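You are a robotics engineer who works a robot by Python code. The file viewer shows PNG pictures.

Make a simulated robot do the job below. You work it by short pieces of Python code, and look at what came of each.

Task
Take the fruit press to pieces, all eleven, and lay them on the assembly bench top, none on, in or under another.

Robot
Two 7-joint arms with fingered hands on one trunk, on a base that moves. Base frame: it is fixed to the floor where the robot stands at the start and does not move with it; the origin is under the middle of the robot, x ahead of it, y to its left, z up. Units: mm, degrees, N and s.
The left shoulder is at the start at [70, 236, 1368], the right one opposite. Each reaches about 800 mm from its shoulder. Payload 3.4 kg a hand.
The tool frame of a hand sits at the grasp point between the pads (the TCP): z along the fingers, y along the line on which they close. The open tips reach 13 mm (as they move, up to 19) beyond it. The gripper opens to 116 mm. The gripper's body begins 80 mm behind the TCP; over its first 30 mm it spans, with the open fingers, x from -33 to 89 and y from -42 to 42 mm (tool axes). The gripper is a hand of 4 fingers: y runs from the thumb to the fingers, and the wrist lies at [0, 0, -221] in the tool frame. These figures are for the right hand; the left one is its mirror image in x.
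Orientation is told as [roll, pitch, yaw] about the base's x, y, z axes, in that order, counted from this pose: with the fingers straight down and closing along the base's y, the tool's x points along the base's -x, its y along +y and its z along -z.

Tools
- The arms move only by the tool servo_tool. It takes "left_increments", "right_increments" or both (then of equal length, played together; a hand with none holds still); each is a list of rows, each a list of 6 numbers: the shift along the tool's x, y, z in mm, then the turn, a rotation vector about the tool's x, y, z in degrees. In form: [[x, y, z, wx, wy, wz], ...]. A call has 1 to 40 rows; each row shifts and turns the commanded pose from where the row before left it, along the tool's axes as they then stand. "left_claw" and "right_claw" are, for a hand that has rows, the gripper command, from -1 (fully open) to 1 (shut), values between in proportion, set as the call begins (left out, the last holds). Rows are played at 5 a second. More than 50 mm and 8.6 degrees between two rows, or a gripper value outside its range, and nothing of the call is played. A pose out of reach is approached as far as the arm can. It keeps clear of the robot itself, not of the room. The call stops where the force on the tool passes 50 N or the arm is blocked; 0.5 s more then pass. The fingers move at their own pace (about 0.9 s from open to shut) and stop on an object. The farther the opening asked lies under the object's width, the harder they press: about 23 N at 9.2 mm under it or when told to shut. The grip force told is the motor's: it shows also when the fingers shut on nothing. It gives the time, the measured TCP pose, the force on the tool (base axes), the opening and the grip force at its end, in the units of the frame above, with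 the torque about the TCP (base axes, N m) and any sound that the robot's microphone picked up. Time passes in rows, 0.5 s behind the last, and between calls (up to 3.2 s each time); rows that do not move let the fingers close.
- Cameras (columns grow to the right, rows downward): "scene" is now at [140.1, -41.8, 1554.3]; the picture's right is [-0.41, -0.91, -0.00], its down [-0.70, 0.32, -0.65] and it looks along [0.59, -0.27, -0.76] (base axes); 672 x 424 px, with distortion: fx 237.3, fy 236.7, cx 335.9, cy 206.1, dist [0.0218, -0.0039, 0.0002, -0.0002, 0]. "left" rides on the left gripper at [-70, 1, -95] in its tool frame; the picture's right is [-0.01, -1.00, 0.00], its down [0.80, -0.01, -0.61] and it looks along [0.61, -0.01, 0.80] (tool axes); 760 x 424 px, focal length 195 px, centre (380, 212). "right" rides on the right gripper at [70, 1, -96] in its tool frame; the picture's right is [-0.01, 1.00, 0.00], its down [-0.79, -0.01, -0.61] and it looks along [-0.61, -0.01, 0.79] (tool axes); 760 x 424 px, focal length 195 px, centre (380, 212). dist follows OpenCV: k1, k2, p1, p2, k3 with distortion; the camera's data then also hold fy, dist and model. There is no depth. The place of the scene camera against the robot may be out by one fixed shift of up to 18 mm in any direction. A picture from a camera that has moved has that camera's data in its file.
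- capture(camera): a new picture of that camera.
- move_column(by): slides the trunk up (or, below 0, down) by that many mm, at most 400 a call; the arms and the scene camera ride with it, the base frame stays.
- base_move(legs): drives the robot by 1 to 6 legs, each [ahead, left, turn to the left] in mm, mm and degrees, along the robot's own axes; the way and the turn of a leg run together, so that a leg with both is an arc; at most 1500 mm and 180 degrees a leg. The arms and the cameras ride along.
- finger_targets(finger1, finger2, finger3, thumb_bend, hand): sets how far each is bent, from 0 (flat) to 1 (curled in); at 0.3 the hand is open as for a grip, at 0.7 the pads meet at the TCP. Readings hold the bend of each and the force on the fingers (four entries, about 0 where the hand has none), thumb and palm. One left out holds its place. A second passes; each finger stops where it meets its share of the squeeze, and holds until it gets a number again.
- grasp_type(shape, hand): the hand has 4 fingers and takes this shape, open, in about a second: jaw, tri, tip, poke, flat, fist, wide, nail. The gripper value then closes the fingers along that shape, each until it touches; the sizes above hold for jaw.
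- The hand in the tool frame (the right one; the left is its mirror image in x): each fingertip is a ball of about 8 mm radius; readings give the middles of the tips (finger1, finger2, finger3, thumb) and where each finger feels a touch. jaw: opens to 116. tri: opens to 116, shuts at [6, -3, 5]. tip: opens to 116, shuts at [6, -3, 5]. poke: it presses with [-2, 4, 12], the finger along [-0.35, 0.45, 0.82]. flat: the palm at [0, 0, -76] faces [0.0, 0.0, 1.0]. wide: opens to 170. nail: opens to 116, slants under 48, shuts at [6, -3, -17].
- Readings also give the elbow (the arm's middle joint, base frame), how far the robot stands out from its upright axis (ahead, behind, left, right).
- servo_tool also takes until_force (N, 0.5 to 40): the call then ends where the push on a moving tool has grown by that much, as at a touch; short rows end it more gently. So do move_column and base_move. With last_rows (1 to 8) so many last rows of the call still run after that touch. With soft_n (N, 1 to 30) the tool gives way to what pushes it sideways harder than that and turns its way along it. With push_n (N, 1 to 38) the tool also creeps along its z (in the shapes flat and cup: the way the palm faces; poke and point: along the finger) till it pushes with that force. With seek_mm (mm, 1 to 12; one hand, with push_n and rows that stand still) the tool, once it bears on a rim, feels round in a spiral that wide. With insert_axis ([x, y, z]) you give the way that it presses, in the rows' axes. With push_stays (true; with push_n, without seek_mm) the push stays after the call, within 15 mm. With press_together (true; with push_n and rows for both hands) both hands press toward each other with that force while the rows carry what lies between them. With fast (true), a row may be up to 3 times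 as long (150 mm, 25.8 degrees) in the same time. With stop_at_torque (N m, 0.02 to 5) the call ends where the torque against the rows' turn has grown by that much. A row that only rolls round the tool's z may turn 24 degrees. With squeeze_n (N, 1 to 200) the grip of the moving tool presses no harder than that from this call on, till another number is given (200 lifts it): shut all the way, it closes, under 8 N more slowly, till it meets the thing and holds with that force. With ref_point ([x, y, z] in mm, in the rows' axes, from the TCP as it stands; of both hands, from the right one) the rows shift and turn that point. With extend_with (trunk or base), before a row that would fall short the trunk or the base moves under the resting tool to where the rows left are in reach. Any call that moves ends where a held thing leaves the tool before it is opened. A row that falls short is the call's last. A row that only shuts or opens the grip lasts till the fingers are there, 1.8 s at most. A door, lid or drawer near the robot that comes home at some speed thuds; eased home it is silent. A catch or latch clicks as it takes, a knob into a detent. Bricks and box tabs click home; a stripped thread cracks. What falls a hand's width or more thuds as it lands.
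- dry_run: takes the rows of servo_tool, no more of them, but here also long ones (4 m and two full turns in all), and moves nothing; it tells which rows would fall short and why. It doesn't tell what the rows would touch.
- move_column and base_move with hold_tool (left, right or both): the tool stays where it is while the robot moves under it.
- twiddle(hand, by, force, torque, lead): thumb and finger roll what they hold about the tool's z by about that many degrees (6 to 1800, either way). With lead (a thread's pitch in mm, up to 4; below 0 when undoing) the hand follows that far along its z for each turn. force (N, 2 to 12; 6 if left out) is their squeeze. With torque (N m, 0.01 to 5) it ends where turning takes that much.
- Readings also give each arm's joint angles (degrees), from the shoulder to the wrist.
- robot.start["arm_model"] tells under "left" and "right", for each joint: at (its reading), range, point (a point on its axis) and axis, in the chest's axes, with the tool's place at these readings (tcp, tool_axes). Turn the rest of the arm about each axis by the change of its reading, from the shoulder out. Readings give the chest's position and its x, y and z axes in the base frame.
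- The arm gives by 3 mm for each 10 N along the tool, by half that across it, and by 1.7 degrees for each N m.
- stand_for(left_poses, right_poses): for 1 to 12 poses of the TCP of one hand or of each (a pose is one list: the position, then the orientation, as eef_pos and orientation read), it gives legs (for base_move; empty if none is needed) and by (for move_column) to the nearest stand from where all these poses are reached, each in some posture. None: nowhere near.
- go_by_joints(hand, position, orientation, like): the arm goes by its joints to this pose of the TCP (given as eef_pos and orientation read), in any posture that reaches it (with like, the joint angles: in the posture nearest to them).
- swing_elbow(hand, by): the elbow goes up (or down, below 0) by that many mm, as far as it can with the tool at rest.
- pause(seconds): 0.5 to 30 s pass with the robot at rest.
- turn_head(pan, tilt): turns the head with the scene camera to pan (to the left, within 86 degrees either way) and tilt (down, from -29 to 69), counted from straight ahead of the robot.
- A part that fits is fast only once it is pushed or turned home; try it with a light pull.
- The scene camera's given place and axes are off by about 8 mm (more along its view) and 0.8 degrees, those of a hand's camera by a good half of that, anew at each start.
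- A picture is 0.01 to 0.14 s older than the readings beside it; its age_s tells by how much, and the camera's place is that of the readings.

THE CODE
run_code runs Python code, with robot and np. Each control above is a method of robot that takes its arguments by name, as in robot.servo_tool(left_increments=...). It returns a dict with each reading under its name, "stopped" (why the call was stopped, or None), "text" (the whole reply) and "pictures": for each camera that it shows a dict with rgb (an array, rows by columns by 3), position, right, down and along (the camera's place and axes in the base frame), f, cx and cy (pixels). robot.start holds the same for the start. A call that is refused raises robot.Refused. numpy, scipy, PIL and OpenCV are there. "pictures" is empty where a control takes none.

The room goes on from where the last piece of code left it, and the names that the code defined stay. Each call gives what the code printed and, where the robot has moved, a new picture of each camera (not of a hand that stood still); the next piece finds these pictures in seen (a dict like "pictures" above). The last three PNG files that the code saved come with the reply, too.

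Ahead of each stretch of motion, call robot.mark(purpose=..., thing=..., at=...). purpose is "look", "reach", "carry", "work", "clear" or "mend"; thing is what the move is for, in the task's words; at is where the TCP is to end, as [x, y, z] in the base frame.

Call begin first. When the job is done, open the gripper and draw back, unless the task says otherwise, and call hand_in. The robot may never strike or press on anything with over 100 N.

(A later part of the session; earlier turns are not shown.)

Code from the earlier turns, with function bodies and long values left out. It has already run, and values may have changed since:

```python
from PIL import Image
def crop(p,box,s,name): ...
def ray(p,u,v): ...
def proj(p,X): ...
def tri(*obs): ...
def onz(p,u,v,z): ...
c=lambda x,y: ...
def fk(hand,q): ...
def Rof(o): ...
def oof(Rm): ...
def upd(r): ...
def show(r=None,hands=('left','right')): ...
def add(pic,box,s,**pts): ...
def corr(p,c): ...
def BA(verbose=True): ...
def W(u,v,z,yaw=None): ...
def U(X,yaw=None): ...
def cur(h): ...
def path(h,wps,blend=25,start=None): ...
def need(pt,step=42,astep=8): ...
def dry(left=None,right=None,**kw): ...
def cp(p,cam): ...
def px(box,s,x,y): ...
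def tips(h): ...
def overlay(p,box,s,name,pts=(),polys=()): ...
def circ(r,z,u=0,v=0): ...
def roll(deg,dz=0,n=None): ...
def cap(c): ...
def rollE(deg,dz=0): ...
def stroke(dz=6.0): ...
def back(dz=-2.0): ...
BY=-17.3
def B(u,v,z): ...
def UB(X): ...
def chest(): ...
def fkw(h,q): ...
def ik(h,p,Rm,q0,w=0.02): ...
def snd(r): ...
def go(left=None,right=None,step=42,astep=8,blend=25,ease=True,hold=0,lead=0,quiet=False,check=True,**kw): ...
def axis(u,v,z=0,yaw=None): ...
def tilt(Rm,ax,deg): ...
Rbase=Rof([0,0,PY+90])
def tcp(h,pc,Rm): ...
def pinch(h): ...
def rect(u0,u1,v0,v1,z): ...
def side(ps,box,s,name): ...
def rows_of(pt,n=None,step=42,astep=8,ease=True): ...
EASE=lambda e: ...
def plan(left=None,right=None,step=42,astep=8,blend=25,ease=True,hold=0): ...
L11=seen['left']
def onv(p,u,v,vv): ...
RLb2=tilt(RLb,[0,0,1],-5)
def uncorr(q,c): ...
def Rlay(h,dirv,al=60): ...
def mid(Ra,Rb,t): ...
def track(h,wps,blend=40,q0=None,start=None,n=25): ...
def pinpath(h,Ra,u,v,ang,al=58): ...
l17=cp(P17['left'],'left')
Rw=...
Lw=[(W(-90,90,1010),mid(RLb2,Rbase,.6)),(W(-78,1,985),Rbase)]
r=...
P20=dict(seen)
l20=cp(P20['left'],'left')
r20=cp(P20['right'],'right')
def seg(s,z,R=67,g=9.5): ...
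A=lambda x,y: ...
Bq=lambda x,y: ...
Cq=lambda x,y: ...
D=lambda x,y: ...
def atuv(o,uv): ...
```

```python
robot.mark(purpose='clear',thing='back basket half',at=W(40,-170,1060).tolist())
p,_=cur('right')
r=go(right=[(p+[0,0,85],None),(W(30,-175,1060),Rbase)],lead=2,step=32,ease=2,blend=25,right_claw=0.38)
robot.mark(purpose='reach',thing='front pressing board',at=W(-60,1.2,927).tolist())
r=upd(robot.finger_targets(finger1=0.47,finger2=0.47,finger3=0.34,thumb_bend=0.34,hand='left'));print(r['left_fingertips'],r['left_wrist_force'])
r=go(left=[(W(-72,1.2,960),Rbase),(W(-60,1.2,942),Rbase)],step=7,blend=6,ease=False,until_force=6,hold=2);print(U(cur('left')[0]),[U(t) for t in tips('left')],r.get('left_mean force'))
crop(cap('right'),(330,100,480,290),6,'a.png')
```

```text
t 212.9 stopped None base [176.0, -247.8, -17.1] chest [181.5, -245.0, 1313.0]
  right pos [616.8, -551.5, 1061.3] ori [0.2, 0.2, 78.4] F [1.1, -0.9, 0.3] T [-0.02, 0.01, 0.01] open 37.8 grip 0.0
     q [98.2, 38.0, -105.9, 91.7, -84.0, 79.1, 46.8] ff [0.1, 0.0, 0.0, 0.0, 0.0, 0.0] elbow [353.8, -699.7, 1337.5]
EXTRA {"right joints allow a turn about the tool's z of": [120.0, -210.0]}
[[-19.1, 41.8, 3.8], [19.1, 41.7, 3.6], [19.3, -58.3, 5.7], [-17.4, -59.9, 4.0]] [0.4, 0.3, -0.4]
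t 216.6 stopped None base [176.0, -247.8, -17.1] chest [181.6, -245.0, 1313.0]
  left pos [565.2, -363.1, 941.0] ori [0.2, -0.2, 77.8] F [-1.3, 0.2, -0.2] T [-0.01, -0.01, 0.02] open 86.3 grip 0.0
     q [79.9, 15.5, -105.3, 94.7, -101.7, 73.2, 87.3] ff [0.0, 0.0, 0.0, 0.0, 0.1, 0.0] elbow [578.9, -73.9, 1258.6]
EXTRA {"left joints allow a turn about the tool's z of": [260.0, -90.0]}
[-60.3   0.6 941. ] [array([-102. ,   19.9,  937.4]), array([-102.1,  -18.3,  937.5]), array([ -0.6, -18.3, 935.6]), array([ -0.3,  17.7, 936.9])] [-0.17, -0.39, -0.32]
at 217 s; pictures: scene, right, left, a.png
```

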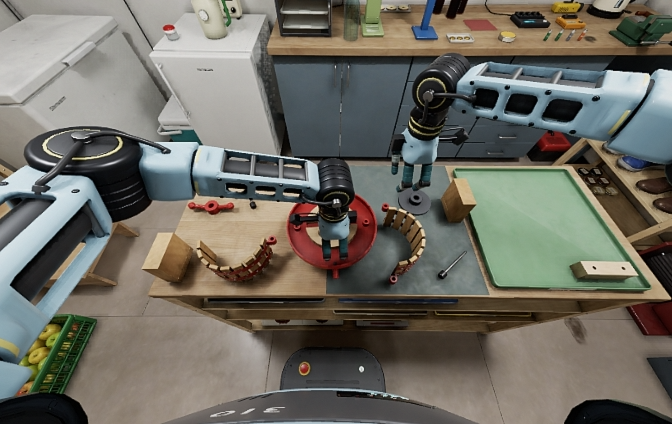

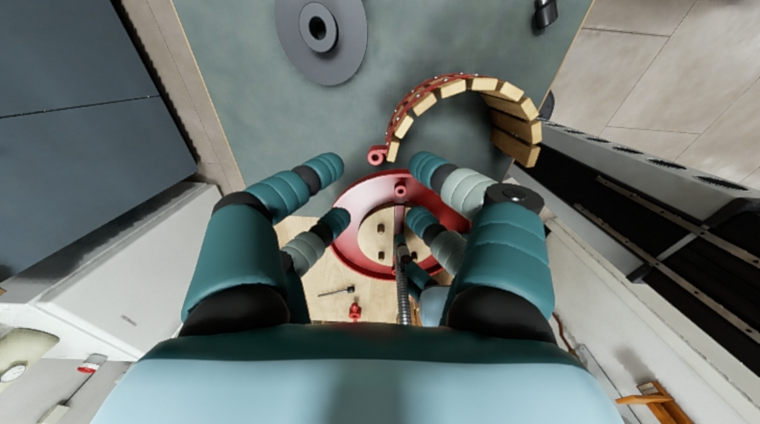

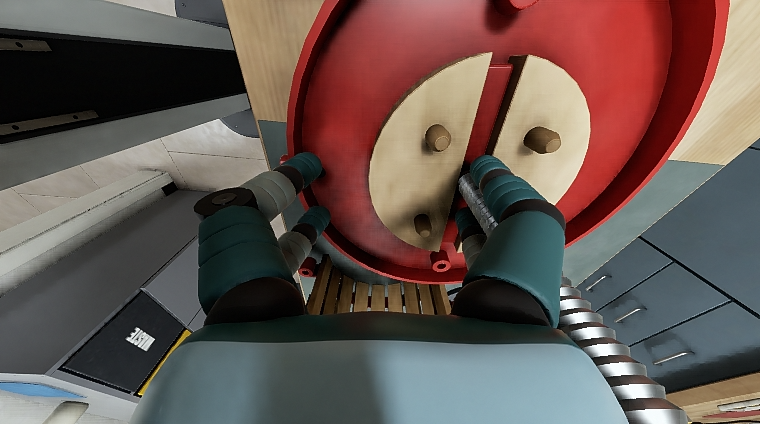

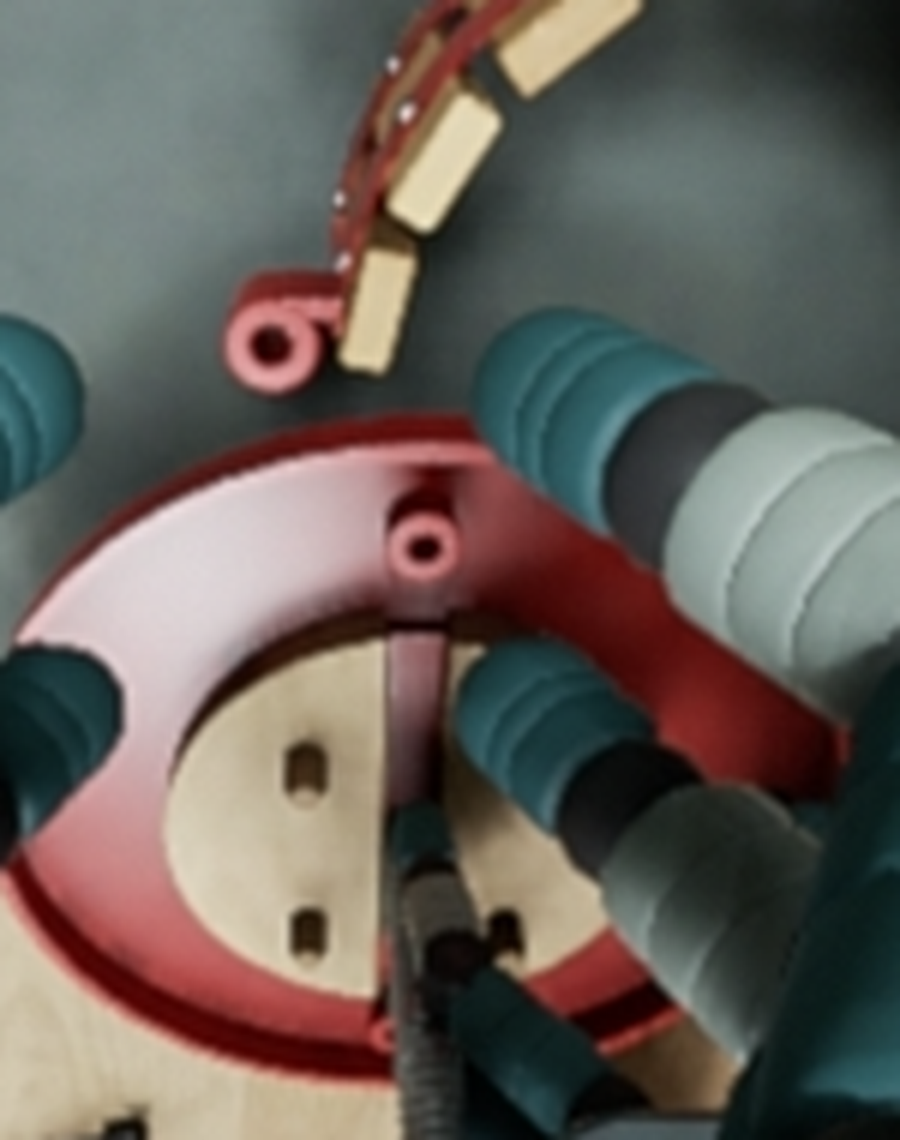

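```python
p,_=cur('left')
r=go(left=[(p-[0,0,22],None)],step=2,ease=False,until_force=3,check=False);print(U(cur('left')[0]),[U(t) for t in tips('left')])
```

```text
t 219.5 stopped stopped in row 12 (left hand): the force on the tool changed by as much as was asked; the commanded pose now lies on the row's line, as far along as the tool got base [176.0, -247.8, -17.1] chest [181.8, -245.2, 1313.0]
  left pos [566.3, -364.6, 927.2] ori [-0.2, -0.2, 77.9] F [1.1, -1.0, 2.8] T [-0.03, -0.16, -0.05] open 86.3 grip 1.4
     q [78.4, 14.6, -106.2, 93.0, -103.3, 71.9, 87.3] ff [0.0, 0.0, 0.7, 0.0, 1.8, 0.1] elbow [579.3, -78.3, 1252.9]
EXTRA {'left_touch': [None, None, [19.2, -57.2, 9.7], [-19.4, -60.4, 11.7]], "left joints allow a turn about the tool's z of": [260.0, -90.0], 'stopped in row 12 (left hand)': "the force on the tool changed by as much as was asked; the commanded pose now lies on the row's line, as far along as the tool got"}
[-58.9  -0.7 927.2] [array([-100.6,   18.6,  923.3]), array([-100.7,  -19.6,  923.4]), array([  0.2, -19.9, 921.6]), array([  1.9,  18. , 922.4])]
at 220 s; pictures: scene, left
```

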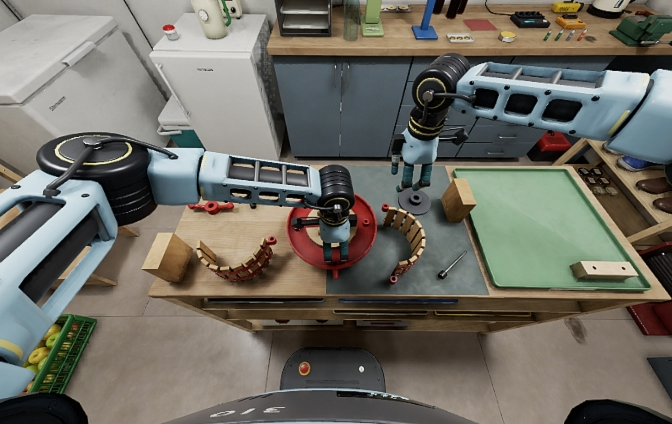

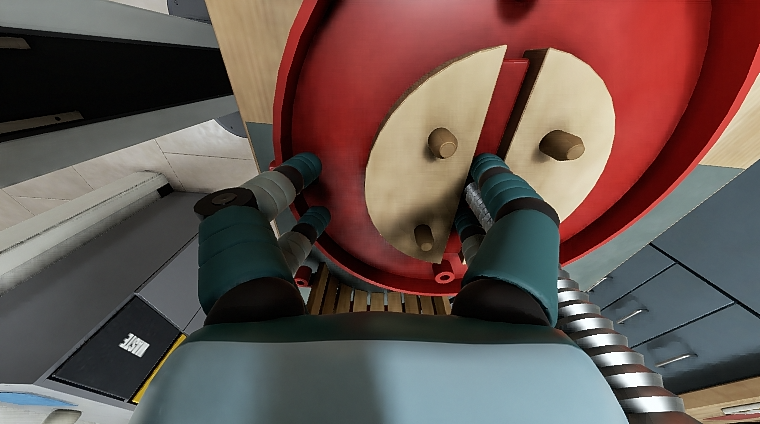

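```python
robot.mark(purpose='work',thing='front pressing board',at=W(-59,0,919).tolist())
r=upd(robot.finger_targets(finger3=0.5,thumb_bend=0.5,hand='left'));show(r,['left']);snd(r);print(r['left_fingertips'],[U(t) for t in tips('left')])
```

```text
t 220.8 stopped None base [176.0, -247.8, -17.1] chest [181.4, -244.8, 1313.0]
  left pos [565.9, -364.1, 927.4] ori [-0.1, -0.1, 78.0] F [0.8, 0.0, 1.8] T [-0.11, -0.16, -0.02] open 78.1 grip 1.6
     q [78.4, 14.7, -106.2, 93.1, -103.2, 71.8, 87.3] ff [0.1, 0.0, 2.4, 0.0, 0.1, 0.0] elbow [579.5, -73.2, 1250.7]
EXTRA {'left_touch': [None, None, [18.5, -58.6, 12.3], None]}
[[-19.1, 41.8, 3.8], [19.1, 41.7, 3.6], [19.2, -53.9, 5.3], [-19.6, -52.3, 3.5]] [array([-101.2,   18.9,  923.6]), array([-101.1,  -19.3,  923.7]), array([ -5.5, -19.5, 922.2]), array([ -7.1,  19.3, 924. ])]
at 221 s; pictures: scene, left
```

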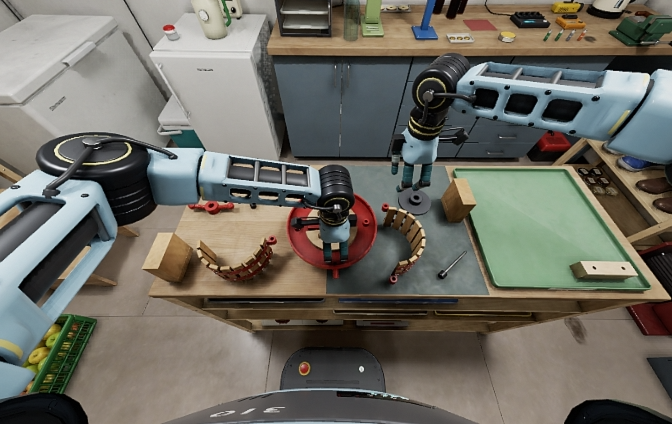

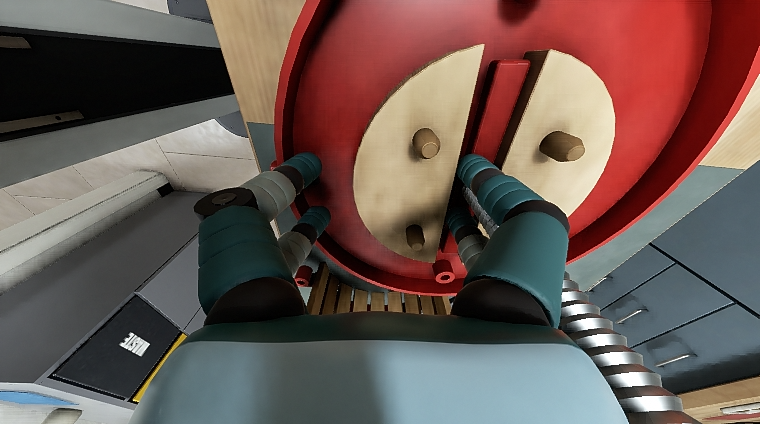

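```python
r=upd(robot.pause(seconds=1.0));show(r,['left']);snd(r);print(r['left_fingertips'],r['left_bend'],[U(t) for t in tips('left')])
Image.fromarray(cap('left')['rgb']).save('a.png')
```

```text
t 221.8 stopped None base [176.0, -247.8, -17.1] chest [181.3, -244.9, 1313.0]
  left pos [565.8, -364.1, 927.4] ori [-0.1, -0.1, 78.0] F [0.2, 0.3, 2.1] T [-0.06, -0.1, -0.01] open 77.7 grip 1.4
     q [78.4, 14.7, -106.2, 93.1, -103.2, 71.8, 87.2] ff [0.1, 0.1, 2.4, 0.0, 0.2, 0.1] elbow [579.5, -73.2, 1250.7]
EXTRA {'left_touch': [None, None, [19.2, -58.1, 12.1], None]}
[[-19.1, 41.8, 3.8], [19.1, 41.7, 3.6], [19.2, -53.9, 5.3], [-18.6, -51.5, 4.6]] [0.47, 0.47, 0.38, 0.42] [array([-101.3,   18.9,  923.6]), array([-101.2,  -19.3,  923.7]), array([ -5.6, -19.6, 922.2]), array([ -8. ,  18.2, 922.9])]
at 222 s; pictures: scene, a.png
```

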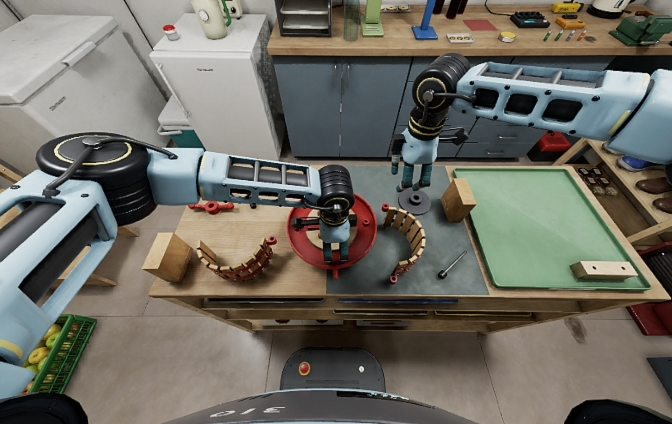

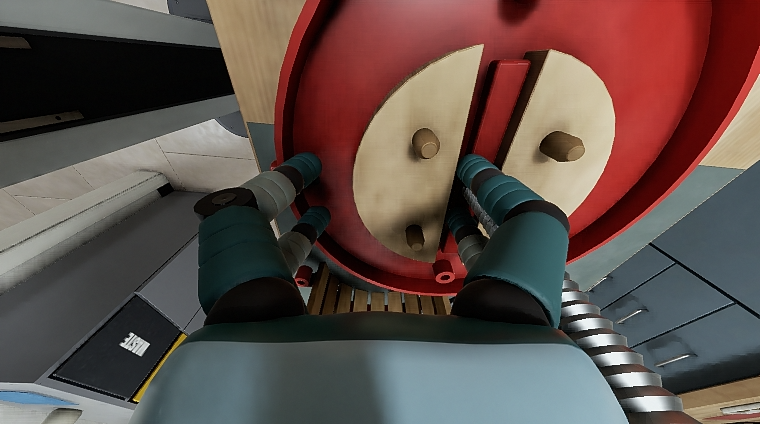

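```python
r=upd(robot.finger_targets(finger1=0.545,finger2=0.545,finger3=0.385,thumb_bend=0.41,hand='left'));print([U(t) for t in tips('left')],r['left_finger forces'])
p,_=cur('left')
r=go(left=[(p+axis(-14,0,0),None)],step=3,ease=False,until_force=6,check=False,hold=1);print([U(t) for t in tips('left')])
Image.fromarray(cap('left')['rgb']).save('a.png')
if not r['stopped']:
    p,_=cur('left')
    r=go(left=[(p-[0,0,14],None)],step=2,ease=False,until_force=3,check=False);print(U(cur('left')[0]),[U(t) for t in tips('left')])
```

```text
[array([-92.7,  19.1, 923.5]), array([-92.2, -19.2, 922. ]), array([ -4.9, -19.6, 922. ]), array([-10. ,  18.1, 922.5])] [0.0, 0.0, 0.1, 0.0, 4.1, 0.0]
t 224.6 stopped None base [176.0, -247.8, -17.1] chest [181.4, -244.9, 1313.0]
  left pos [552.0, -359.6, 925.4] ori [0.0, -0.2, 78.0] F [-0.1, 0.2, -0.8] T [-0.02, -0.01, -0.04] open 66.7 grip 0.3
     q [78.2, 15.1, -106.6, 95.7, -104.1, 72.0, 89.6] ff [0.0, 0.0, 0.1, 0.0, 0.2, 0.0] elbow [578.7, -70.5, 1248.1]
EXTRA {"left joints allow a turn about the tool's z of": [260.0, -110.0]}
[array([-106.8,   20.8,  922. ]), array([-106.3,  -18. ,  922.3]), array([-21.5, -17.9, 920.9]), array([-23.5,  19.9, 920.2])]
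t 226.4 stopped stopped in row 6 (left hand): the force on the tool changed by as much as was asked; the commanded pose now lies on the row's line, as far along as the tool got base [176.0, -247.8, -17.1] chest [182.7, -245.6, 1312.2]
  left pos [552.4, -360.3, 920.1] ori [0.1, -0.2, 78.1] F [1.9, -1.0, 0.7] T [0.01, 0.06, 0.04] open 66.7 grip 1.6
     q [77.5, 14.9, -107.0, 94.8, -104.5, 71.4, 89.2] ff [1.5, 2.0, 0.0, 0.0, 0.0, 0.0] elbow [579.8, -73.5, 1243.5]
EXTRA {'left_touch': [[-19.3, 42.2, 0.4], [19.7, 41.7, -0.1], None, None], "left joints allow a turn about the tool's z of": [260.0, -110.0], 'stopped in row 6 (left hand)': "the force on the tool changed by as much as was asked; the commanded pose now lies on the row's line, as far along as the tool got"}
[-73.4   0.7 920.1] [array([-106.1,   19.9,  915.3]), array([-105.5,  -18.6,  915. ]), array([-19.7, -17.5, 915.1]), array([-23. ,  19.4, 914.8])]
at 226 s; pictures: scene, left, a.png
```

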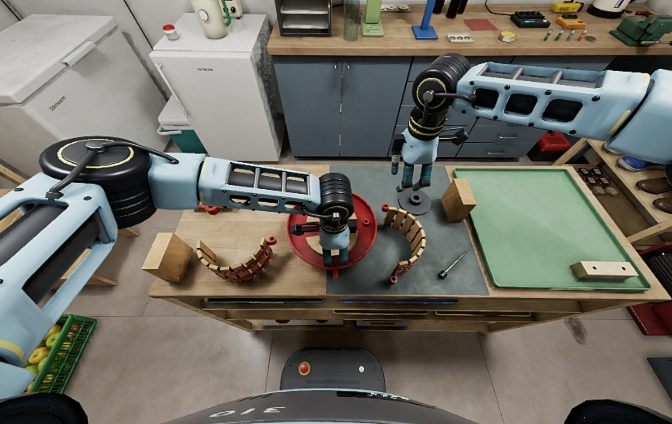

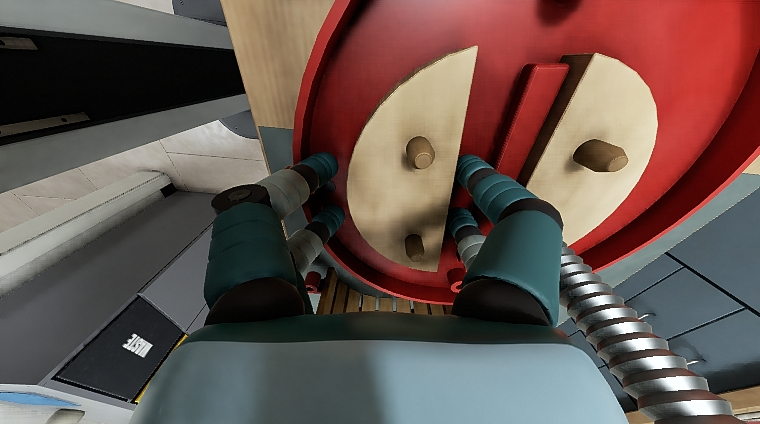

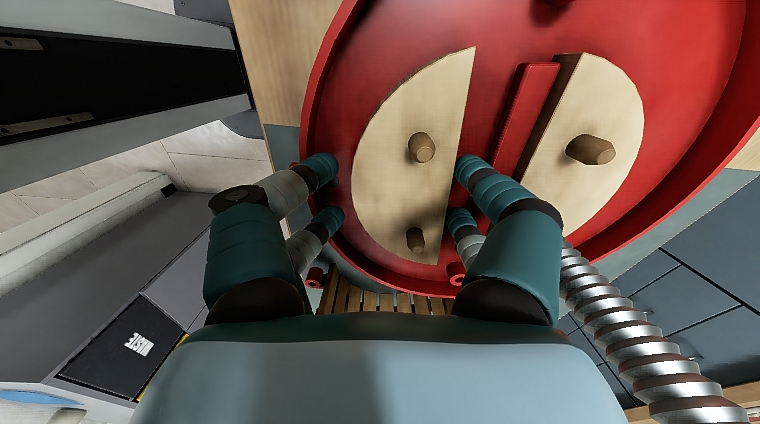

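```python
r=upd(robot.finger_targets(finger1=0.72,finger2=0.72,finger3=0.72,thumb_bend=0.72,hand='left'));print([U(t) for t in tips('left')],r['left_finger forces'])
r=upd(robot.pause(seconds=0.6));show(r,['left']);snd(r);print(r['left_fingertips'],[U(t) for t in tips('left')])
```

```text
[array([-105.3,   19.7,  914.2]), array([-105. ,  -18.1,  914.8]), array([-32.5, -19. , 915. ]), array([-37.4,  18.9, 913.6])] [16.5, 5.2, 6.4, 0.0, 14.6, 0.0]
t 228.3 stopped None base [176.0, -247.8, -17.1] chest [182.9, -245.9, 1312.3]
  left pos [553.8, -360.6, 921.1] ori [-0.3, -0.3, 78.0] F [6.8, -1.9, 7.0] T [0.15, -0.16, -0.09] open 53.1 grip 22.2
     q [77.8, 14.8, -107.0, 95.0, -104.7, 71.7, 89.4] ff [17.4, 5.1, 6.5, 0.0, 14.7, 0.0] elbow [580.6, -73.2, 1248.0]
EXTRA {'left_touch': [[-18.1, 33.8, 4.8], [17.2, 28.8, 5.4], [19.4, -33.8, 5.5], [-17.3, -30.8, 10.5]]}
[[-19.0, 33.5, 6.8], [18.6, 33.2, 6.1], [19.6, -39.3, 6.2], [-18.3, -34.4, 7.8]] [array([-105.4,   19.8,  914.2]), array([-105.2,  -17.8,  914.7]), array([-32.7, -19. , 915. ]), array([-37.5,  19. , 913.6])]
at 228 s; pictures: scene, left
```

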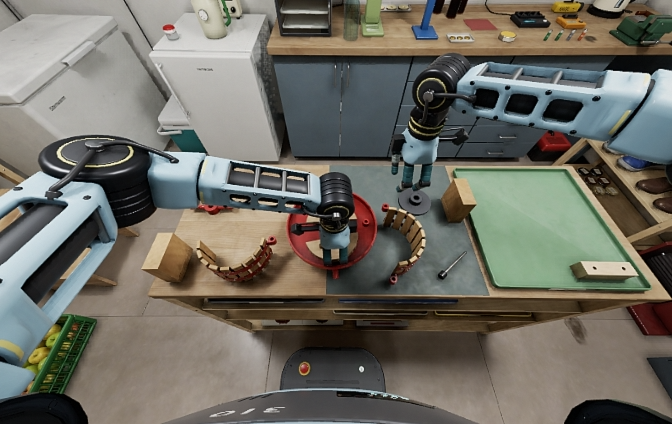

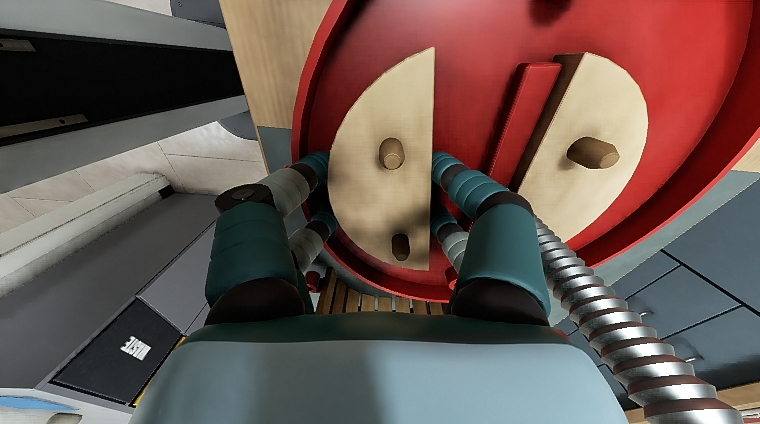

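```python
robot.mark(purpose='carry',thing='front pressing board',at=B(12,250,873).tolist())
p,_=cur('left')
r=go(left=[(p+axis(2,0,4),None),(p+axis(4,0,22),None)],step=4,blend=2,ease=False,hold=4);print(r['left_fingertips'],r['left_mean force'])
crop(cap('right'),(380,160,500,310),6,'a.png')
```

```text
t 230.4 stopped None base [176.0, -247.8, -17.1] chest [182.5, -246.0, 1312.6]
  left pos [555.9, -361.3, 941.0] ori [0.1, -0.1, 78.0] F [-0.7, 0.6, 0.0] T [0.0, 0.02, -0.04] open 53.2 grip 15.2
     q [79.5, 15.7, -105.3, 96.5, -102.7, 73.5, 89.2] ff [8.6, 6.9, 5.4, 0.1, 9.8, 0.0] elbow [582.6, -71.0, 1255.8]
EXTRA {'left_touch': [[-17.6, 31.0, 7.1], [17.1, 29.8, 6.2], [18.4, -32.8, 7.3], [-18.1, -27.4, 7.8]], "left joints allow a turn about the tool's z of": [260.0, -110.0]}
[[-19.1, 36.2, 6.5], [19.1, 35.1, 7.1], [18.9, -38.3, 6.5], [-19.2, -32.1, 7.9]] [0.05, -0.52, -0.65]
at 230 s; pictures: scene, left, a.png
```

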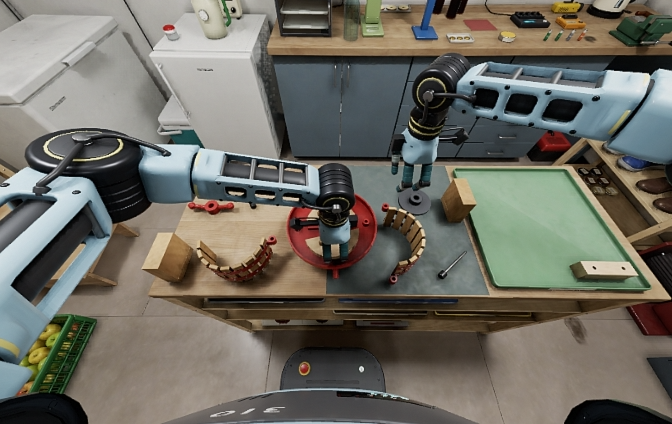

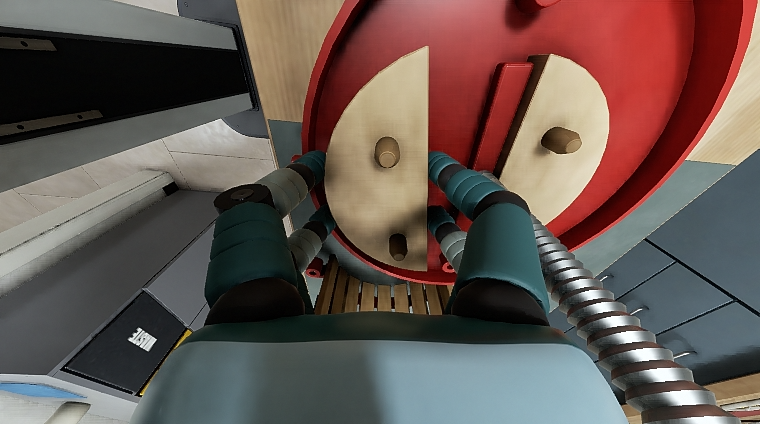

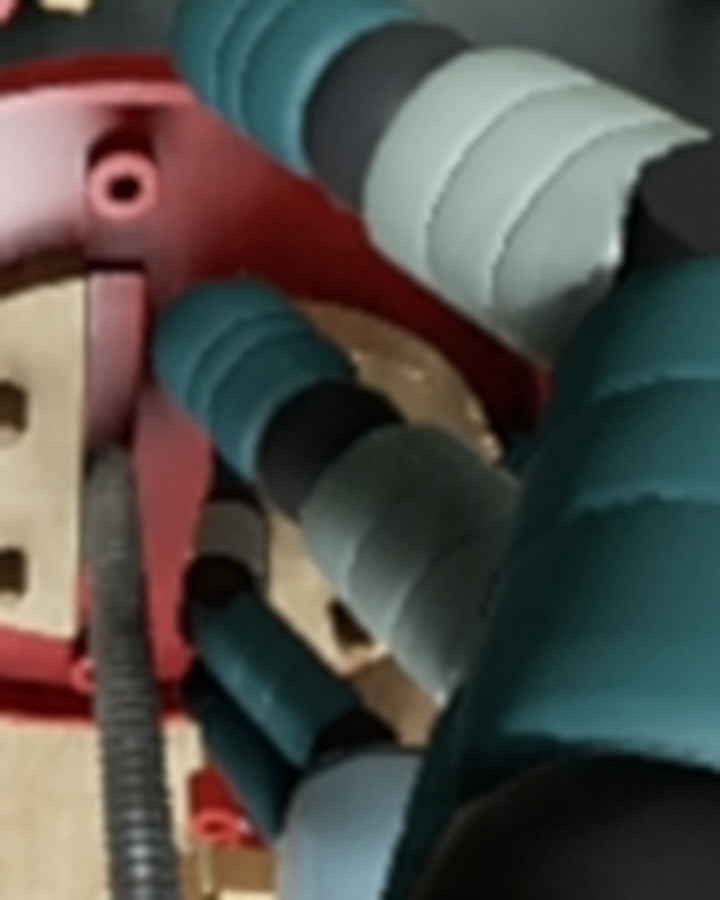

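```python
Rb2=Rof([0,0,BY+90])
Lw=[(W(-66,5,1000),Rbase),(B(-10,150,1003),Rb2),(B(12,255,985),Rb2),(B(12,255,888),Rb2)]
Rw=[(W(80,-100,1085),Rbase),(W(80,1,1090),Rbase)]
r=go(left=Lw,right=Rw,step=22,ease=3,blend=25,hold=1);print(UB(cur('left')[0]),U(cur('right')[0]))
if not r['stopped']:
    p,_=cur('left')
    r=go(left=[(p-[0,0,22],None)],step=2.5,ease=False,until_force=2.5,check=False);print(UB(cur('left')[0]))
```

```text
t 236.0 stopped None base [176.0, -247.8, -17.1] chest [181.6, -243.2, 1312.5]
  left pos [711.1, -136.1, 887.3] ori [-0.1, 0.2, 72.8] F [-0.5, 0.2, -1.1] T [0.03, 0.0, -0.01] open 53.0 grip 14.6
     q [76.2, 48.7, -107.4, 88.8, -99.8, 62.0, 43.8] ff [7.5, 7.3, 5.2, 0.1, 9.3, 0.0] elbow [553.8, 84.1, 1256.3]
  right pos [702.0, -391.4, 1090.9] ori [0.1, 0.3, 78.4] F [0.2, 0.7, 1.0] T [-0.01, 0.0, 0.01] open 37.8 grip 0.1
     q [96.2, 2.5, -100.4, 58.5, -79.7, 84.7, 49.5] ff [0.0, 0.0, 0.0, 0.1, 0.0, 0.1] elbow [438.9, -552.3, 1338.9]
EXTRA {'left_touch': [[-17.1, 32.1, 7.3], [17.2, 31.3, 5.3], [19.0, -28.8, 5.8], [-18.3, -25.6, 7.8]], "left joints allow a turn about the tool's z of": [210.0, -130.0], "right joints allow a turn about the tool's z of": [120.0, -220.0]}
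[ 11.7 255.  887.3] [  79.4    1.1 1090.9]
t 237.9 stopped stopped in row 7 (left hand): the force on the tool changed by as much as was asked; the commanded pose now lies on the row's line, as far along as the tool got base [176.0, -247.8, -17.1] chest [181.6, -243.0, 1312.4]
  left pos [709.3, -136.8, 876.8] ori [0.0, 0.0, 72.8] F [0.2, 1.1, 0.7] T [0.12, -0.04, 0.06] open 52.9 grip 15.0
     q [74.9, 47.8, -107.5, 87.5, -100.4, 61.0, 43.9] ff [8.1, 7.2, 5.4, 0.0, 9.7, 0.0] elbow [555.0, 81.0, 1249.7]
EXTRA {'left_touch': [[-16.5, 31.0, 6.8], [16.5, 31.2, 5.9], [18.4, -29.8, 5.5], [-18.0, -26.6, 8.1]], "left joints allow a turn about the tool's z of": [210.0, -130.0], 'stopped in row 7 (left hand)': "the force on the tool changed by as much as was asked; the commanded pose now lies on the row's line, as far along as the tool got"}
[ 10.2 253.8 876.8]
at 238 s; pictures: scene, right, left
```

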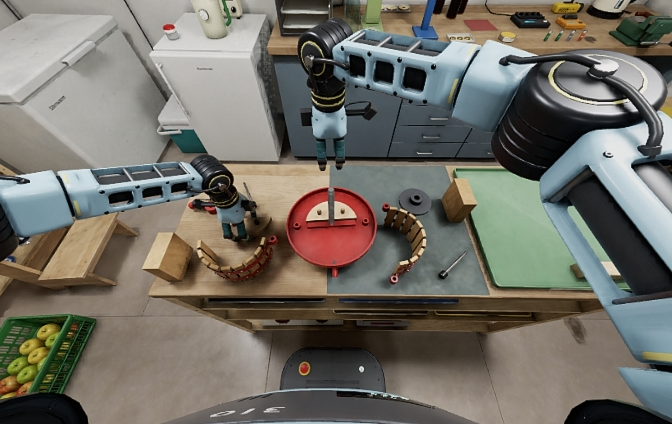

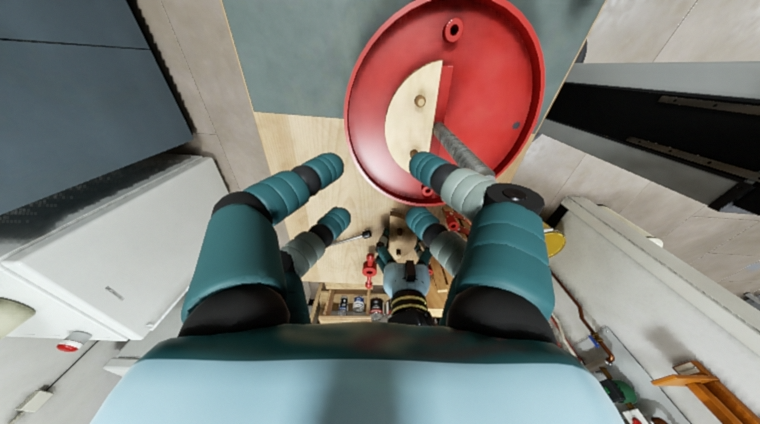

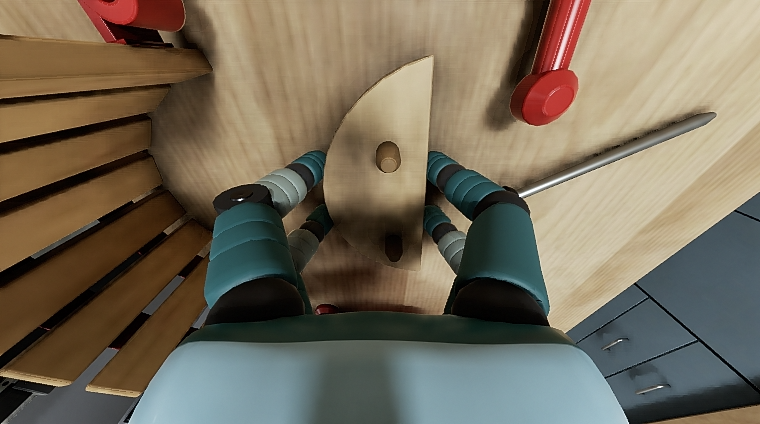

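```python
robot.mark(purpose='clear',thing='front pressing board',at=B(-70,280,1190).tolist())
p,_=cur('left')
r=go(left=[(p+[0,0,130],None),(B(-70,280,1190),Rb2)],lead=2,step=40,ease=2,blend=40,left_claw=-0.28)
robot.mark(purpose='reach',thing='back pressing board',at=W(60,1,927).tolist())
r=upd(robot.move_column(by=-120));show(r);print(U(cur('right')[0]))
r=upd(robot.finger_targets(finger1=0.34,finger2=0.34,finger3=0.59,thumb_bend=0.59,hand='right'));print(r['right_fingertips'],[U(t) for t in tips('right')],r['right_wrist_force'])
```

```text
t 242.0 stopped None base [176.0, -247.8, -17.1] chest [181.7, -242.8, 1314.4]
  left pos [639.1, -87.7, 1188.3] ori [-0.1, 0.2, 72.8] F [0.7, -1.1, 0.2] T [-0.01, 0.01, -0.02] open 75.4 grip 0.0
     q [104.2, 72.8, -87.2, 120.3, -78.0, 101.6, 48.8] ff [0.1, 0.1, 0.1, 0.0, 0.1, 0.0] elbow [487.9, 173.1, 1342.6]
EXTRA {"left joints allow a turn about the tool's z of": [220.0, -120.0]}
t 244.3 stopped None base [176.0, -247.8, -17.1] chest [180.4, -243.5, 1194.5]
  left pos [638.8, -86.0, 1069.0] ori [0.0, 0.2, 72.8] F [-0.4, -0.8, -0.2] T [0.0, 0.0, 0.0] open 75.4 grip 0.1
     q [106.8, 72.7, -89.6, 120.1, -77.4, 101.3, 48.6] ff [0.1, 0.0, 0.0, 0.0, 0.0, 0.0] elbow [486.5, 175.1, 1226.8]
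  right pos [702.0, -390.7, 971.5] ori [0.0, 0.3, 78.4] F [-0.7, 0.7, -0.7] T [0.01, 0.01, -0.02] open 37.8 grip 0.1
     q [95.9, 2.4, -100.3, 58.2, -80.0, 84.7, 49.4] ff [0.0, 0.0, 0.2, 0.0, 0.1, 0.0] elbow [443.5, -554.7, 1218.5]
[ 79.3   1.8 971.5]
[[19.3, 57.1, 4.5], [-19.1, 58.1, 4.6], [-19.2, -23.7, 3.6], [18.9, -24.2, 5.1]] [array([ 22.9, -19.3, 965.5]), array([ 21.6,  19.1, 965.2]), array([103.4,  19.7, 966.2]), array([104.2, -18.4, 964.9])] [-0.6, -0.9, -1.0]
at 246 s; pictures: scene, right, left
```

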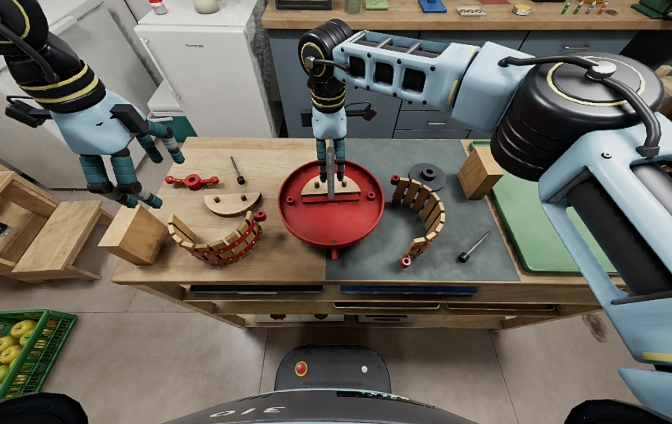

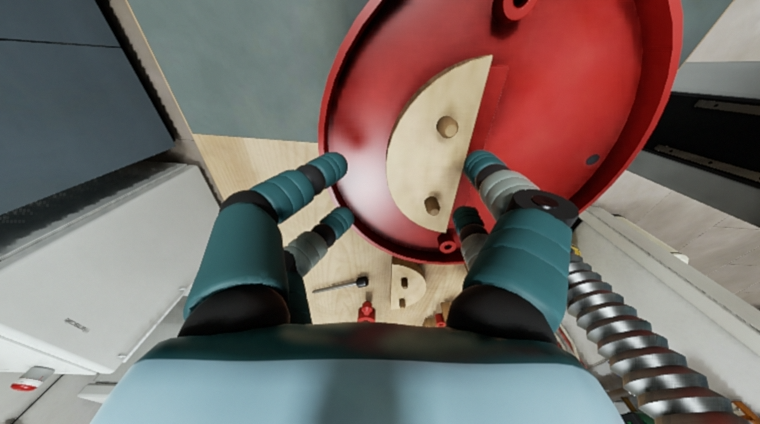

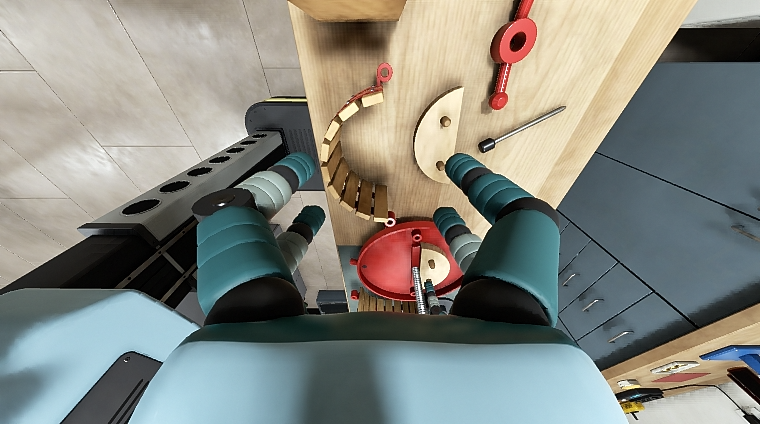

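```python
r21=cp(seen['right'],'right');print([U(onz(r21,x,y,920)) for x,y in((492,54.5),(445.5,232),(386.5,160))])
r=go(right=[(W(68,1,952),Rbase),(W(57.5,1,940),Rbase)],step=6,blend=5,ease=False,until_force=6,hold=1);print(U(cur('right')[0]),[U(t) for t in tips('right')])
if not r['stopped']:
    p,_=cur('right')
    r=go(right=[(p-[0,0,20],None)],step=2,ease=False,until_force=2.5,check=False);print(U(cur('right')[0]),[U(t) for t in tips('right')])
```

```text
[array([ 12.3, -66.9, 920. ]), array([ 12.2,  72.9, 920. ]), array([ 72.7,  -3.5, 920. ])]
t 247.8 stopped None base [176.0, -247.8, -17.1] chest [180.6, -243.4, 1194.5]
  right pos [679.4, -385.4, 940.2] ori [0.1, -0.1, 77.8] F [0.4, 0.2, 0.7] T [-0.02, 0.03, -0.03] open 69.4 grip 0.6
     q [94.0, 6.2, -101.9, 67.6, -81.9, 80.7, 55.4] ff [0.0, 0.7, 0.0, 0.0, 0.1, 0.0] elbow [440.3, -570.2, 1206.8]
EXTRA {'right_touch': [None, [-9.5, 52.4, -49.3], None, None], "right joints allow a turn about the tool's z of": [120.0, -220.0]}
[ 56.1   2.3 940.2] [array([ -3.4, -16.6, 935.1]), array([ -3.8,  21.6, 935.4]), array([ 79.9,  21.4, 936.6]), array([ 80.2, -16.7, 935. ])]
t 250.3 stopped stopped in row 10 (right hand): the force on the tool changed by as much as was asked; the commanded pose now lies on the row's line, as far along as the tool got base [176.0, -247.8, -17.1] chest [182.6, -242.2, 1193.4]
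  right pos [680.9, -388.8, 926.6] ori [0.2, 0.0, 77.8] F [0.6, 1.7, 0.7] T [-0.03, 0.01, -0.04] open 69.4 grip 0.8
     q [92.6, 5.8, -102.5, 66.6, -82.5, 79.7, 55.0] ff [0.3, 0.8, 0.0, 0.1, 0.0, 0.0] elbow [438.0, -571.4, 1202.0]
EXTRA {'right_touch': [[19.2, 59.6, 11.8], [-10.0, 53.1, -47.1], None, None], "right joints allow a turn about the tool's z of": [120.0, -220.0], 'stopped in row 10 (right hand)': "the force on the tool changed by as much as was asked; the commanded pose now lies on the row's line, as far along as the tool got"}
[ 58.2  -0.7 926.6] [array([ -1.3, -19.6, 921.6]), array([ -2. ,  18.3, 921.6]), array([ 82. ,  18.4, 922.9]), array([ 82.3, -19.7, 921.4])]
at 250 s; pictures: scene, right
```

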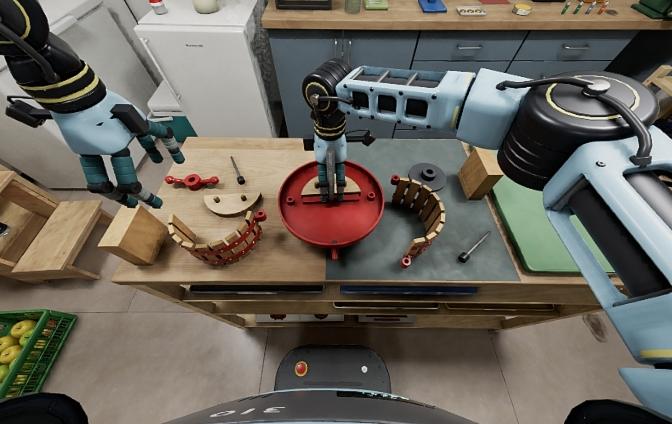

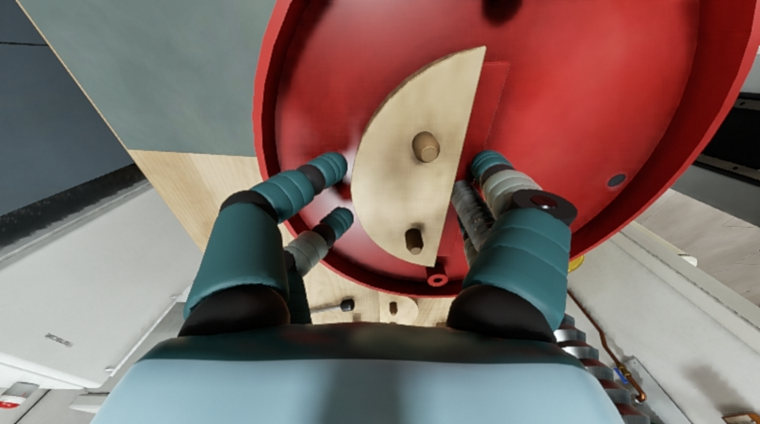

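```python
robot.mark(purpose='work',thing='back pressing board',at=W(79,0,919).tolist())
p,_=cur('right')
r=go(right=[(p+axis(21,1,0.3),None)],step=3.5,ease=False,until_force=7,check=False,hold=1);print([U(t) for t in tips('right')])
if not r['stopped']:
    p,_=cur('right')
    r=go(right=[(p-[0,0,14],None)],step=2,ease=False,until_force=2.5,check=False);print(U(cur('right')[0]),[U(t) for t in tips('right')])
```

```text
t 251.1 stopped stopped in row 2 (right hand): the held thing left the tool; the commanded pose is now the measured one base [176.0, -247.8, -17.1] chest [182.1, -243.3, 1194.5]
  right pos [680.2, -387.7, 928.6] ori [0.0, -0.1, 77.8] F [0.1, 0.9, 0.0] T [-0.01, 0.07, 0.01] open 69.4 grip 0.1
     q [92.7, 5.8, -102.5, 66.7, -82.6, 79.6, 55.1] ff [0.0, 1.2, 0.1, 0.0, 0.1, 0.0] elbow [438.9, -568.4, 1200.3]
EXTRA {'right_touch': [None, [-10.0, 53.5, -45.3], None, None], "right joints allow a turn about the tool's z of": [120.0, -220.0], 'stopped in row 2 (right hand)': 'the held thing left the tool; the commanded pose is now the measured one'}
[array([ -2.2, -18.7, 923.4]), array([  0.6,  19.3, 921.8]), array([ 81.1,  19.3, 925. ]), array([ 81.4, -18.8, 923.5])]
at 251 s; pictures: scene
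```

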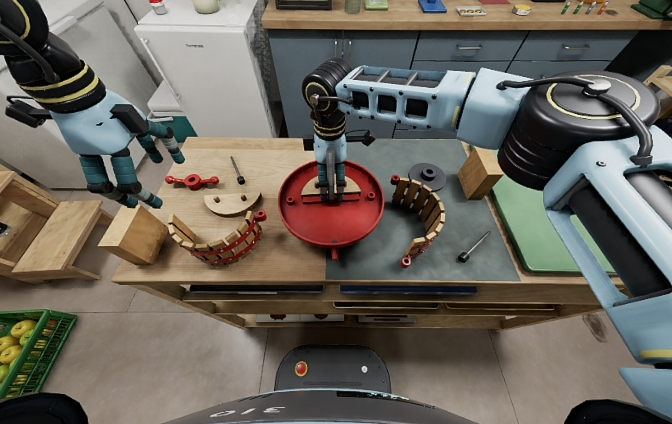

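```python
r=go(right=[(W(61,0.3,927),Rbase),(W(79,0.5,926.6),Rbase)],step=3.5,blend=2,ease=False,until_force=7,check=False,hold=1);print([U(t) for t in tips('right')])
Image.fromarray(cap('right')['rgb']).save('a.png')
if not r['stopped']:
    p,_=cur('right')
    r=go(right=[(p-[0,0,14],None)],step=2,ease=False,until_force=2.5,check=False);print(U(cur('right')[0]),[U(t) for t in tips('right')])
```

```text
t 253.3 stopped None base [176.0, -247.8, -17.1] chest [182.2, -243.3, 1194.5]
  right pos [700.6, -390.6, 926.3] ori [0.0, -0.1, 77.9] F [-0.9, 0.7, 1.2] T [0.0, 0.05, -0.02] open 70.1 grip 0.7
     q [91.4, 2.0, -102.2, 57.4, -82.1, 80.4, 49.6] ff [1.1, 0.1, 0.0, 0.0, 0.0, 0.0] elbow [443.4, -551.6, 1193.0]
EXTRA {'right_touch': [[22.2, 67.9, 10.2], None, None, None], "right joints allow a turn about the tool's z of": [120.0, -220.0]}
[array([ 17.3, -17.3, 921.8]), array([ 16.6,  20.5, 922.4]), array([101.6,  20.7, 922.7]), array([102. , -17.4, 921.2])]
t 254.3 stopped stopped in row 2 (right hand): the force on the tool changed by as much as was asked; the commanded pose now lies on the row's line, as far along as the tool got base [176.0, -247.8, -17.1] chest [182.1, -243.3, 1194.5]
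  right pos [701.7, -392.5, 926.6] ori [0.1, -0.2, 77.9] F [-0.1, -0.4, 2.0] T [0.05, 0.09, 0.0] open 69.0 grip 0.9
     q [91.4, 2.0, -102.1, 57.3, -82.1, 80.5, 49.5] ff [0.1, 1.8, 0.0, 0.0, 0.0, 0.0] elbow [443.4, -551.6, 1193.0]
EXTRA {'right_touch': [None, [-17.5, 67.3, 11.7], None, None], "right joints allow a turn about the tool's z of": [120.0, -220.0], 'stopped in row 2 (right hand)': "the force on the tool changed by as much as was asked; the commanded pose now lies on the row's line, as far along as the tool got"}
[ 79.3  -0.  926.6] [array([ 19.4, -19.1, 921.6]), array([ 18.9,  19.8, 921.6]), array([103.1,  19.1, 923. ]), array([103.5, -19. , 921.4])]
at 254 s; pictures: scene, right, a.png
```

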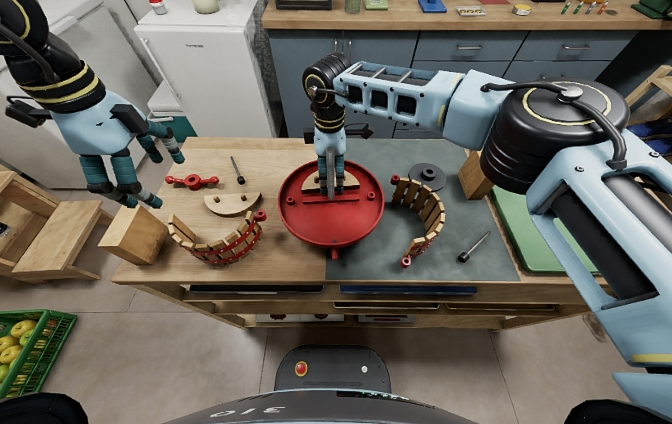

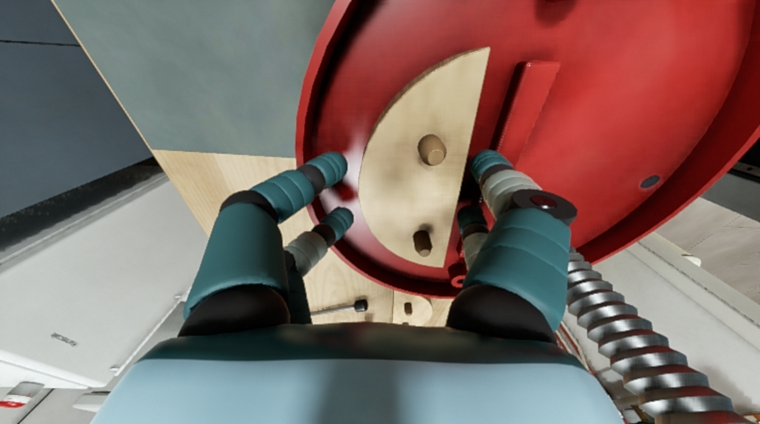

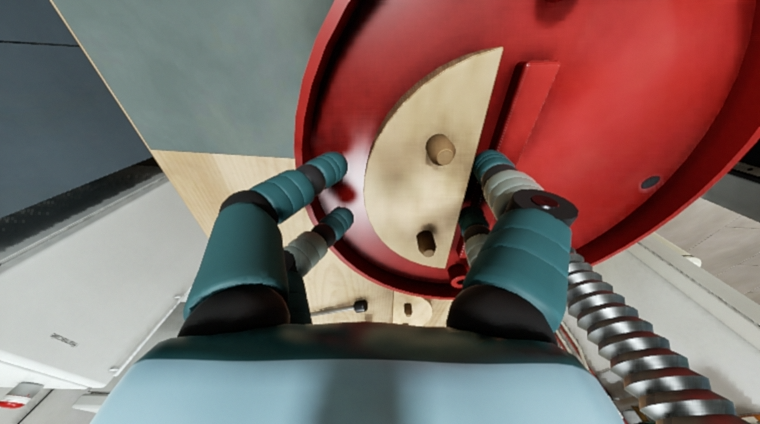

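```python
p,_=cur('right')
r=go(right=[(p+axis(4.5,0,0),None),(p+axis(4.5,0,-13),None)],step=2,blend=1,ease=False,until_force=3,check=False);print(U(cur('right')[0]),[U(t) for t in tips('right')])
```

```text
t 255.9 stopped stopped in row 5 (right hand): the force on the tool changed by as much as was asked; the commanded pose now lies on the row's line, as far along as the tool got base [176.0, -247.8, -17.1] chest [182.2, -243.4, 1194.5]
  right pos [705.8, -392.0, 923.8] ori [0.4, -0.1, 77.9] F [-0.2, -0.6, -0.3] T [0.01, -0.01, -0.02] open 68.9 grip 0.1
     q [91.0, 0.9, -102.1, 54.9, -82.0, 80.7, 48.2] ff [0.1, 0.0, 0.0, 0.0, 0.0, 0.0] elbow [444.1, -546.9, 1192.2]
EXTRA {"right joints allow a turn about the tool's z of": [120.0, -220.0], 'stopped in row 5 (right hand)': "the force on the tool changed by as much as was asked; the commanded pose now lies on the row's line, as far along as the tool got"}
[ 83.3   1.3 923.8] [array([ 23.3, -17.8, 919.2]), array([ 26.3,  20.5, 917.4]), array([107. ,  20.4, 920.1]), array([107.4, -17.7, 918.5])]
at 256 s; pictures: scene, right
```

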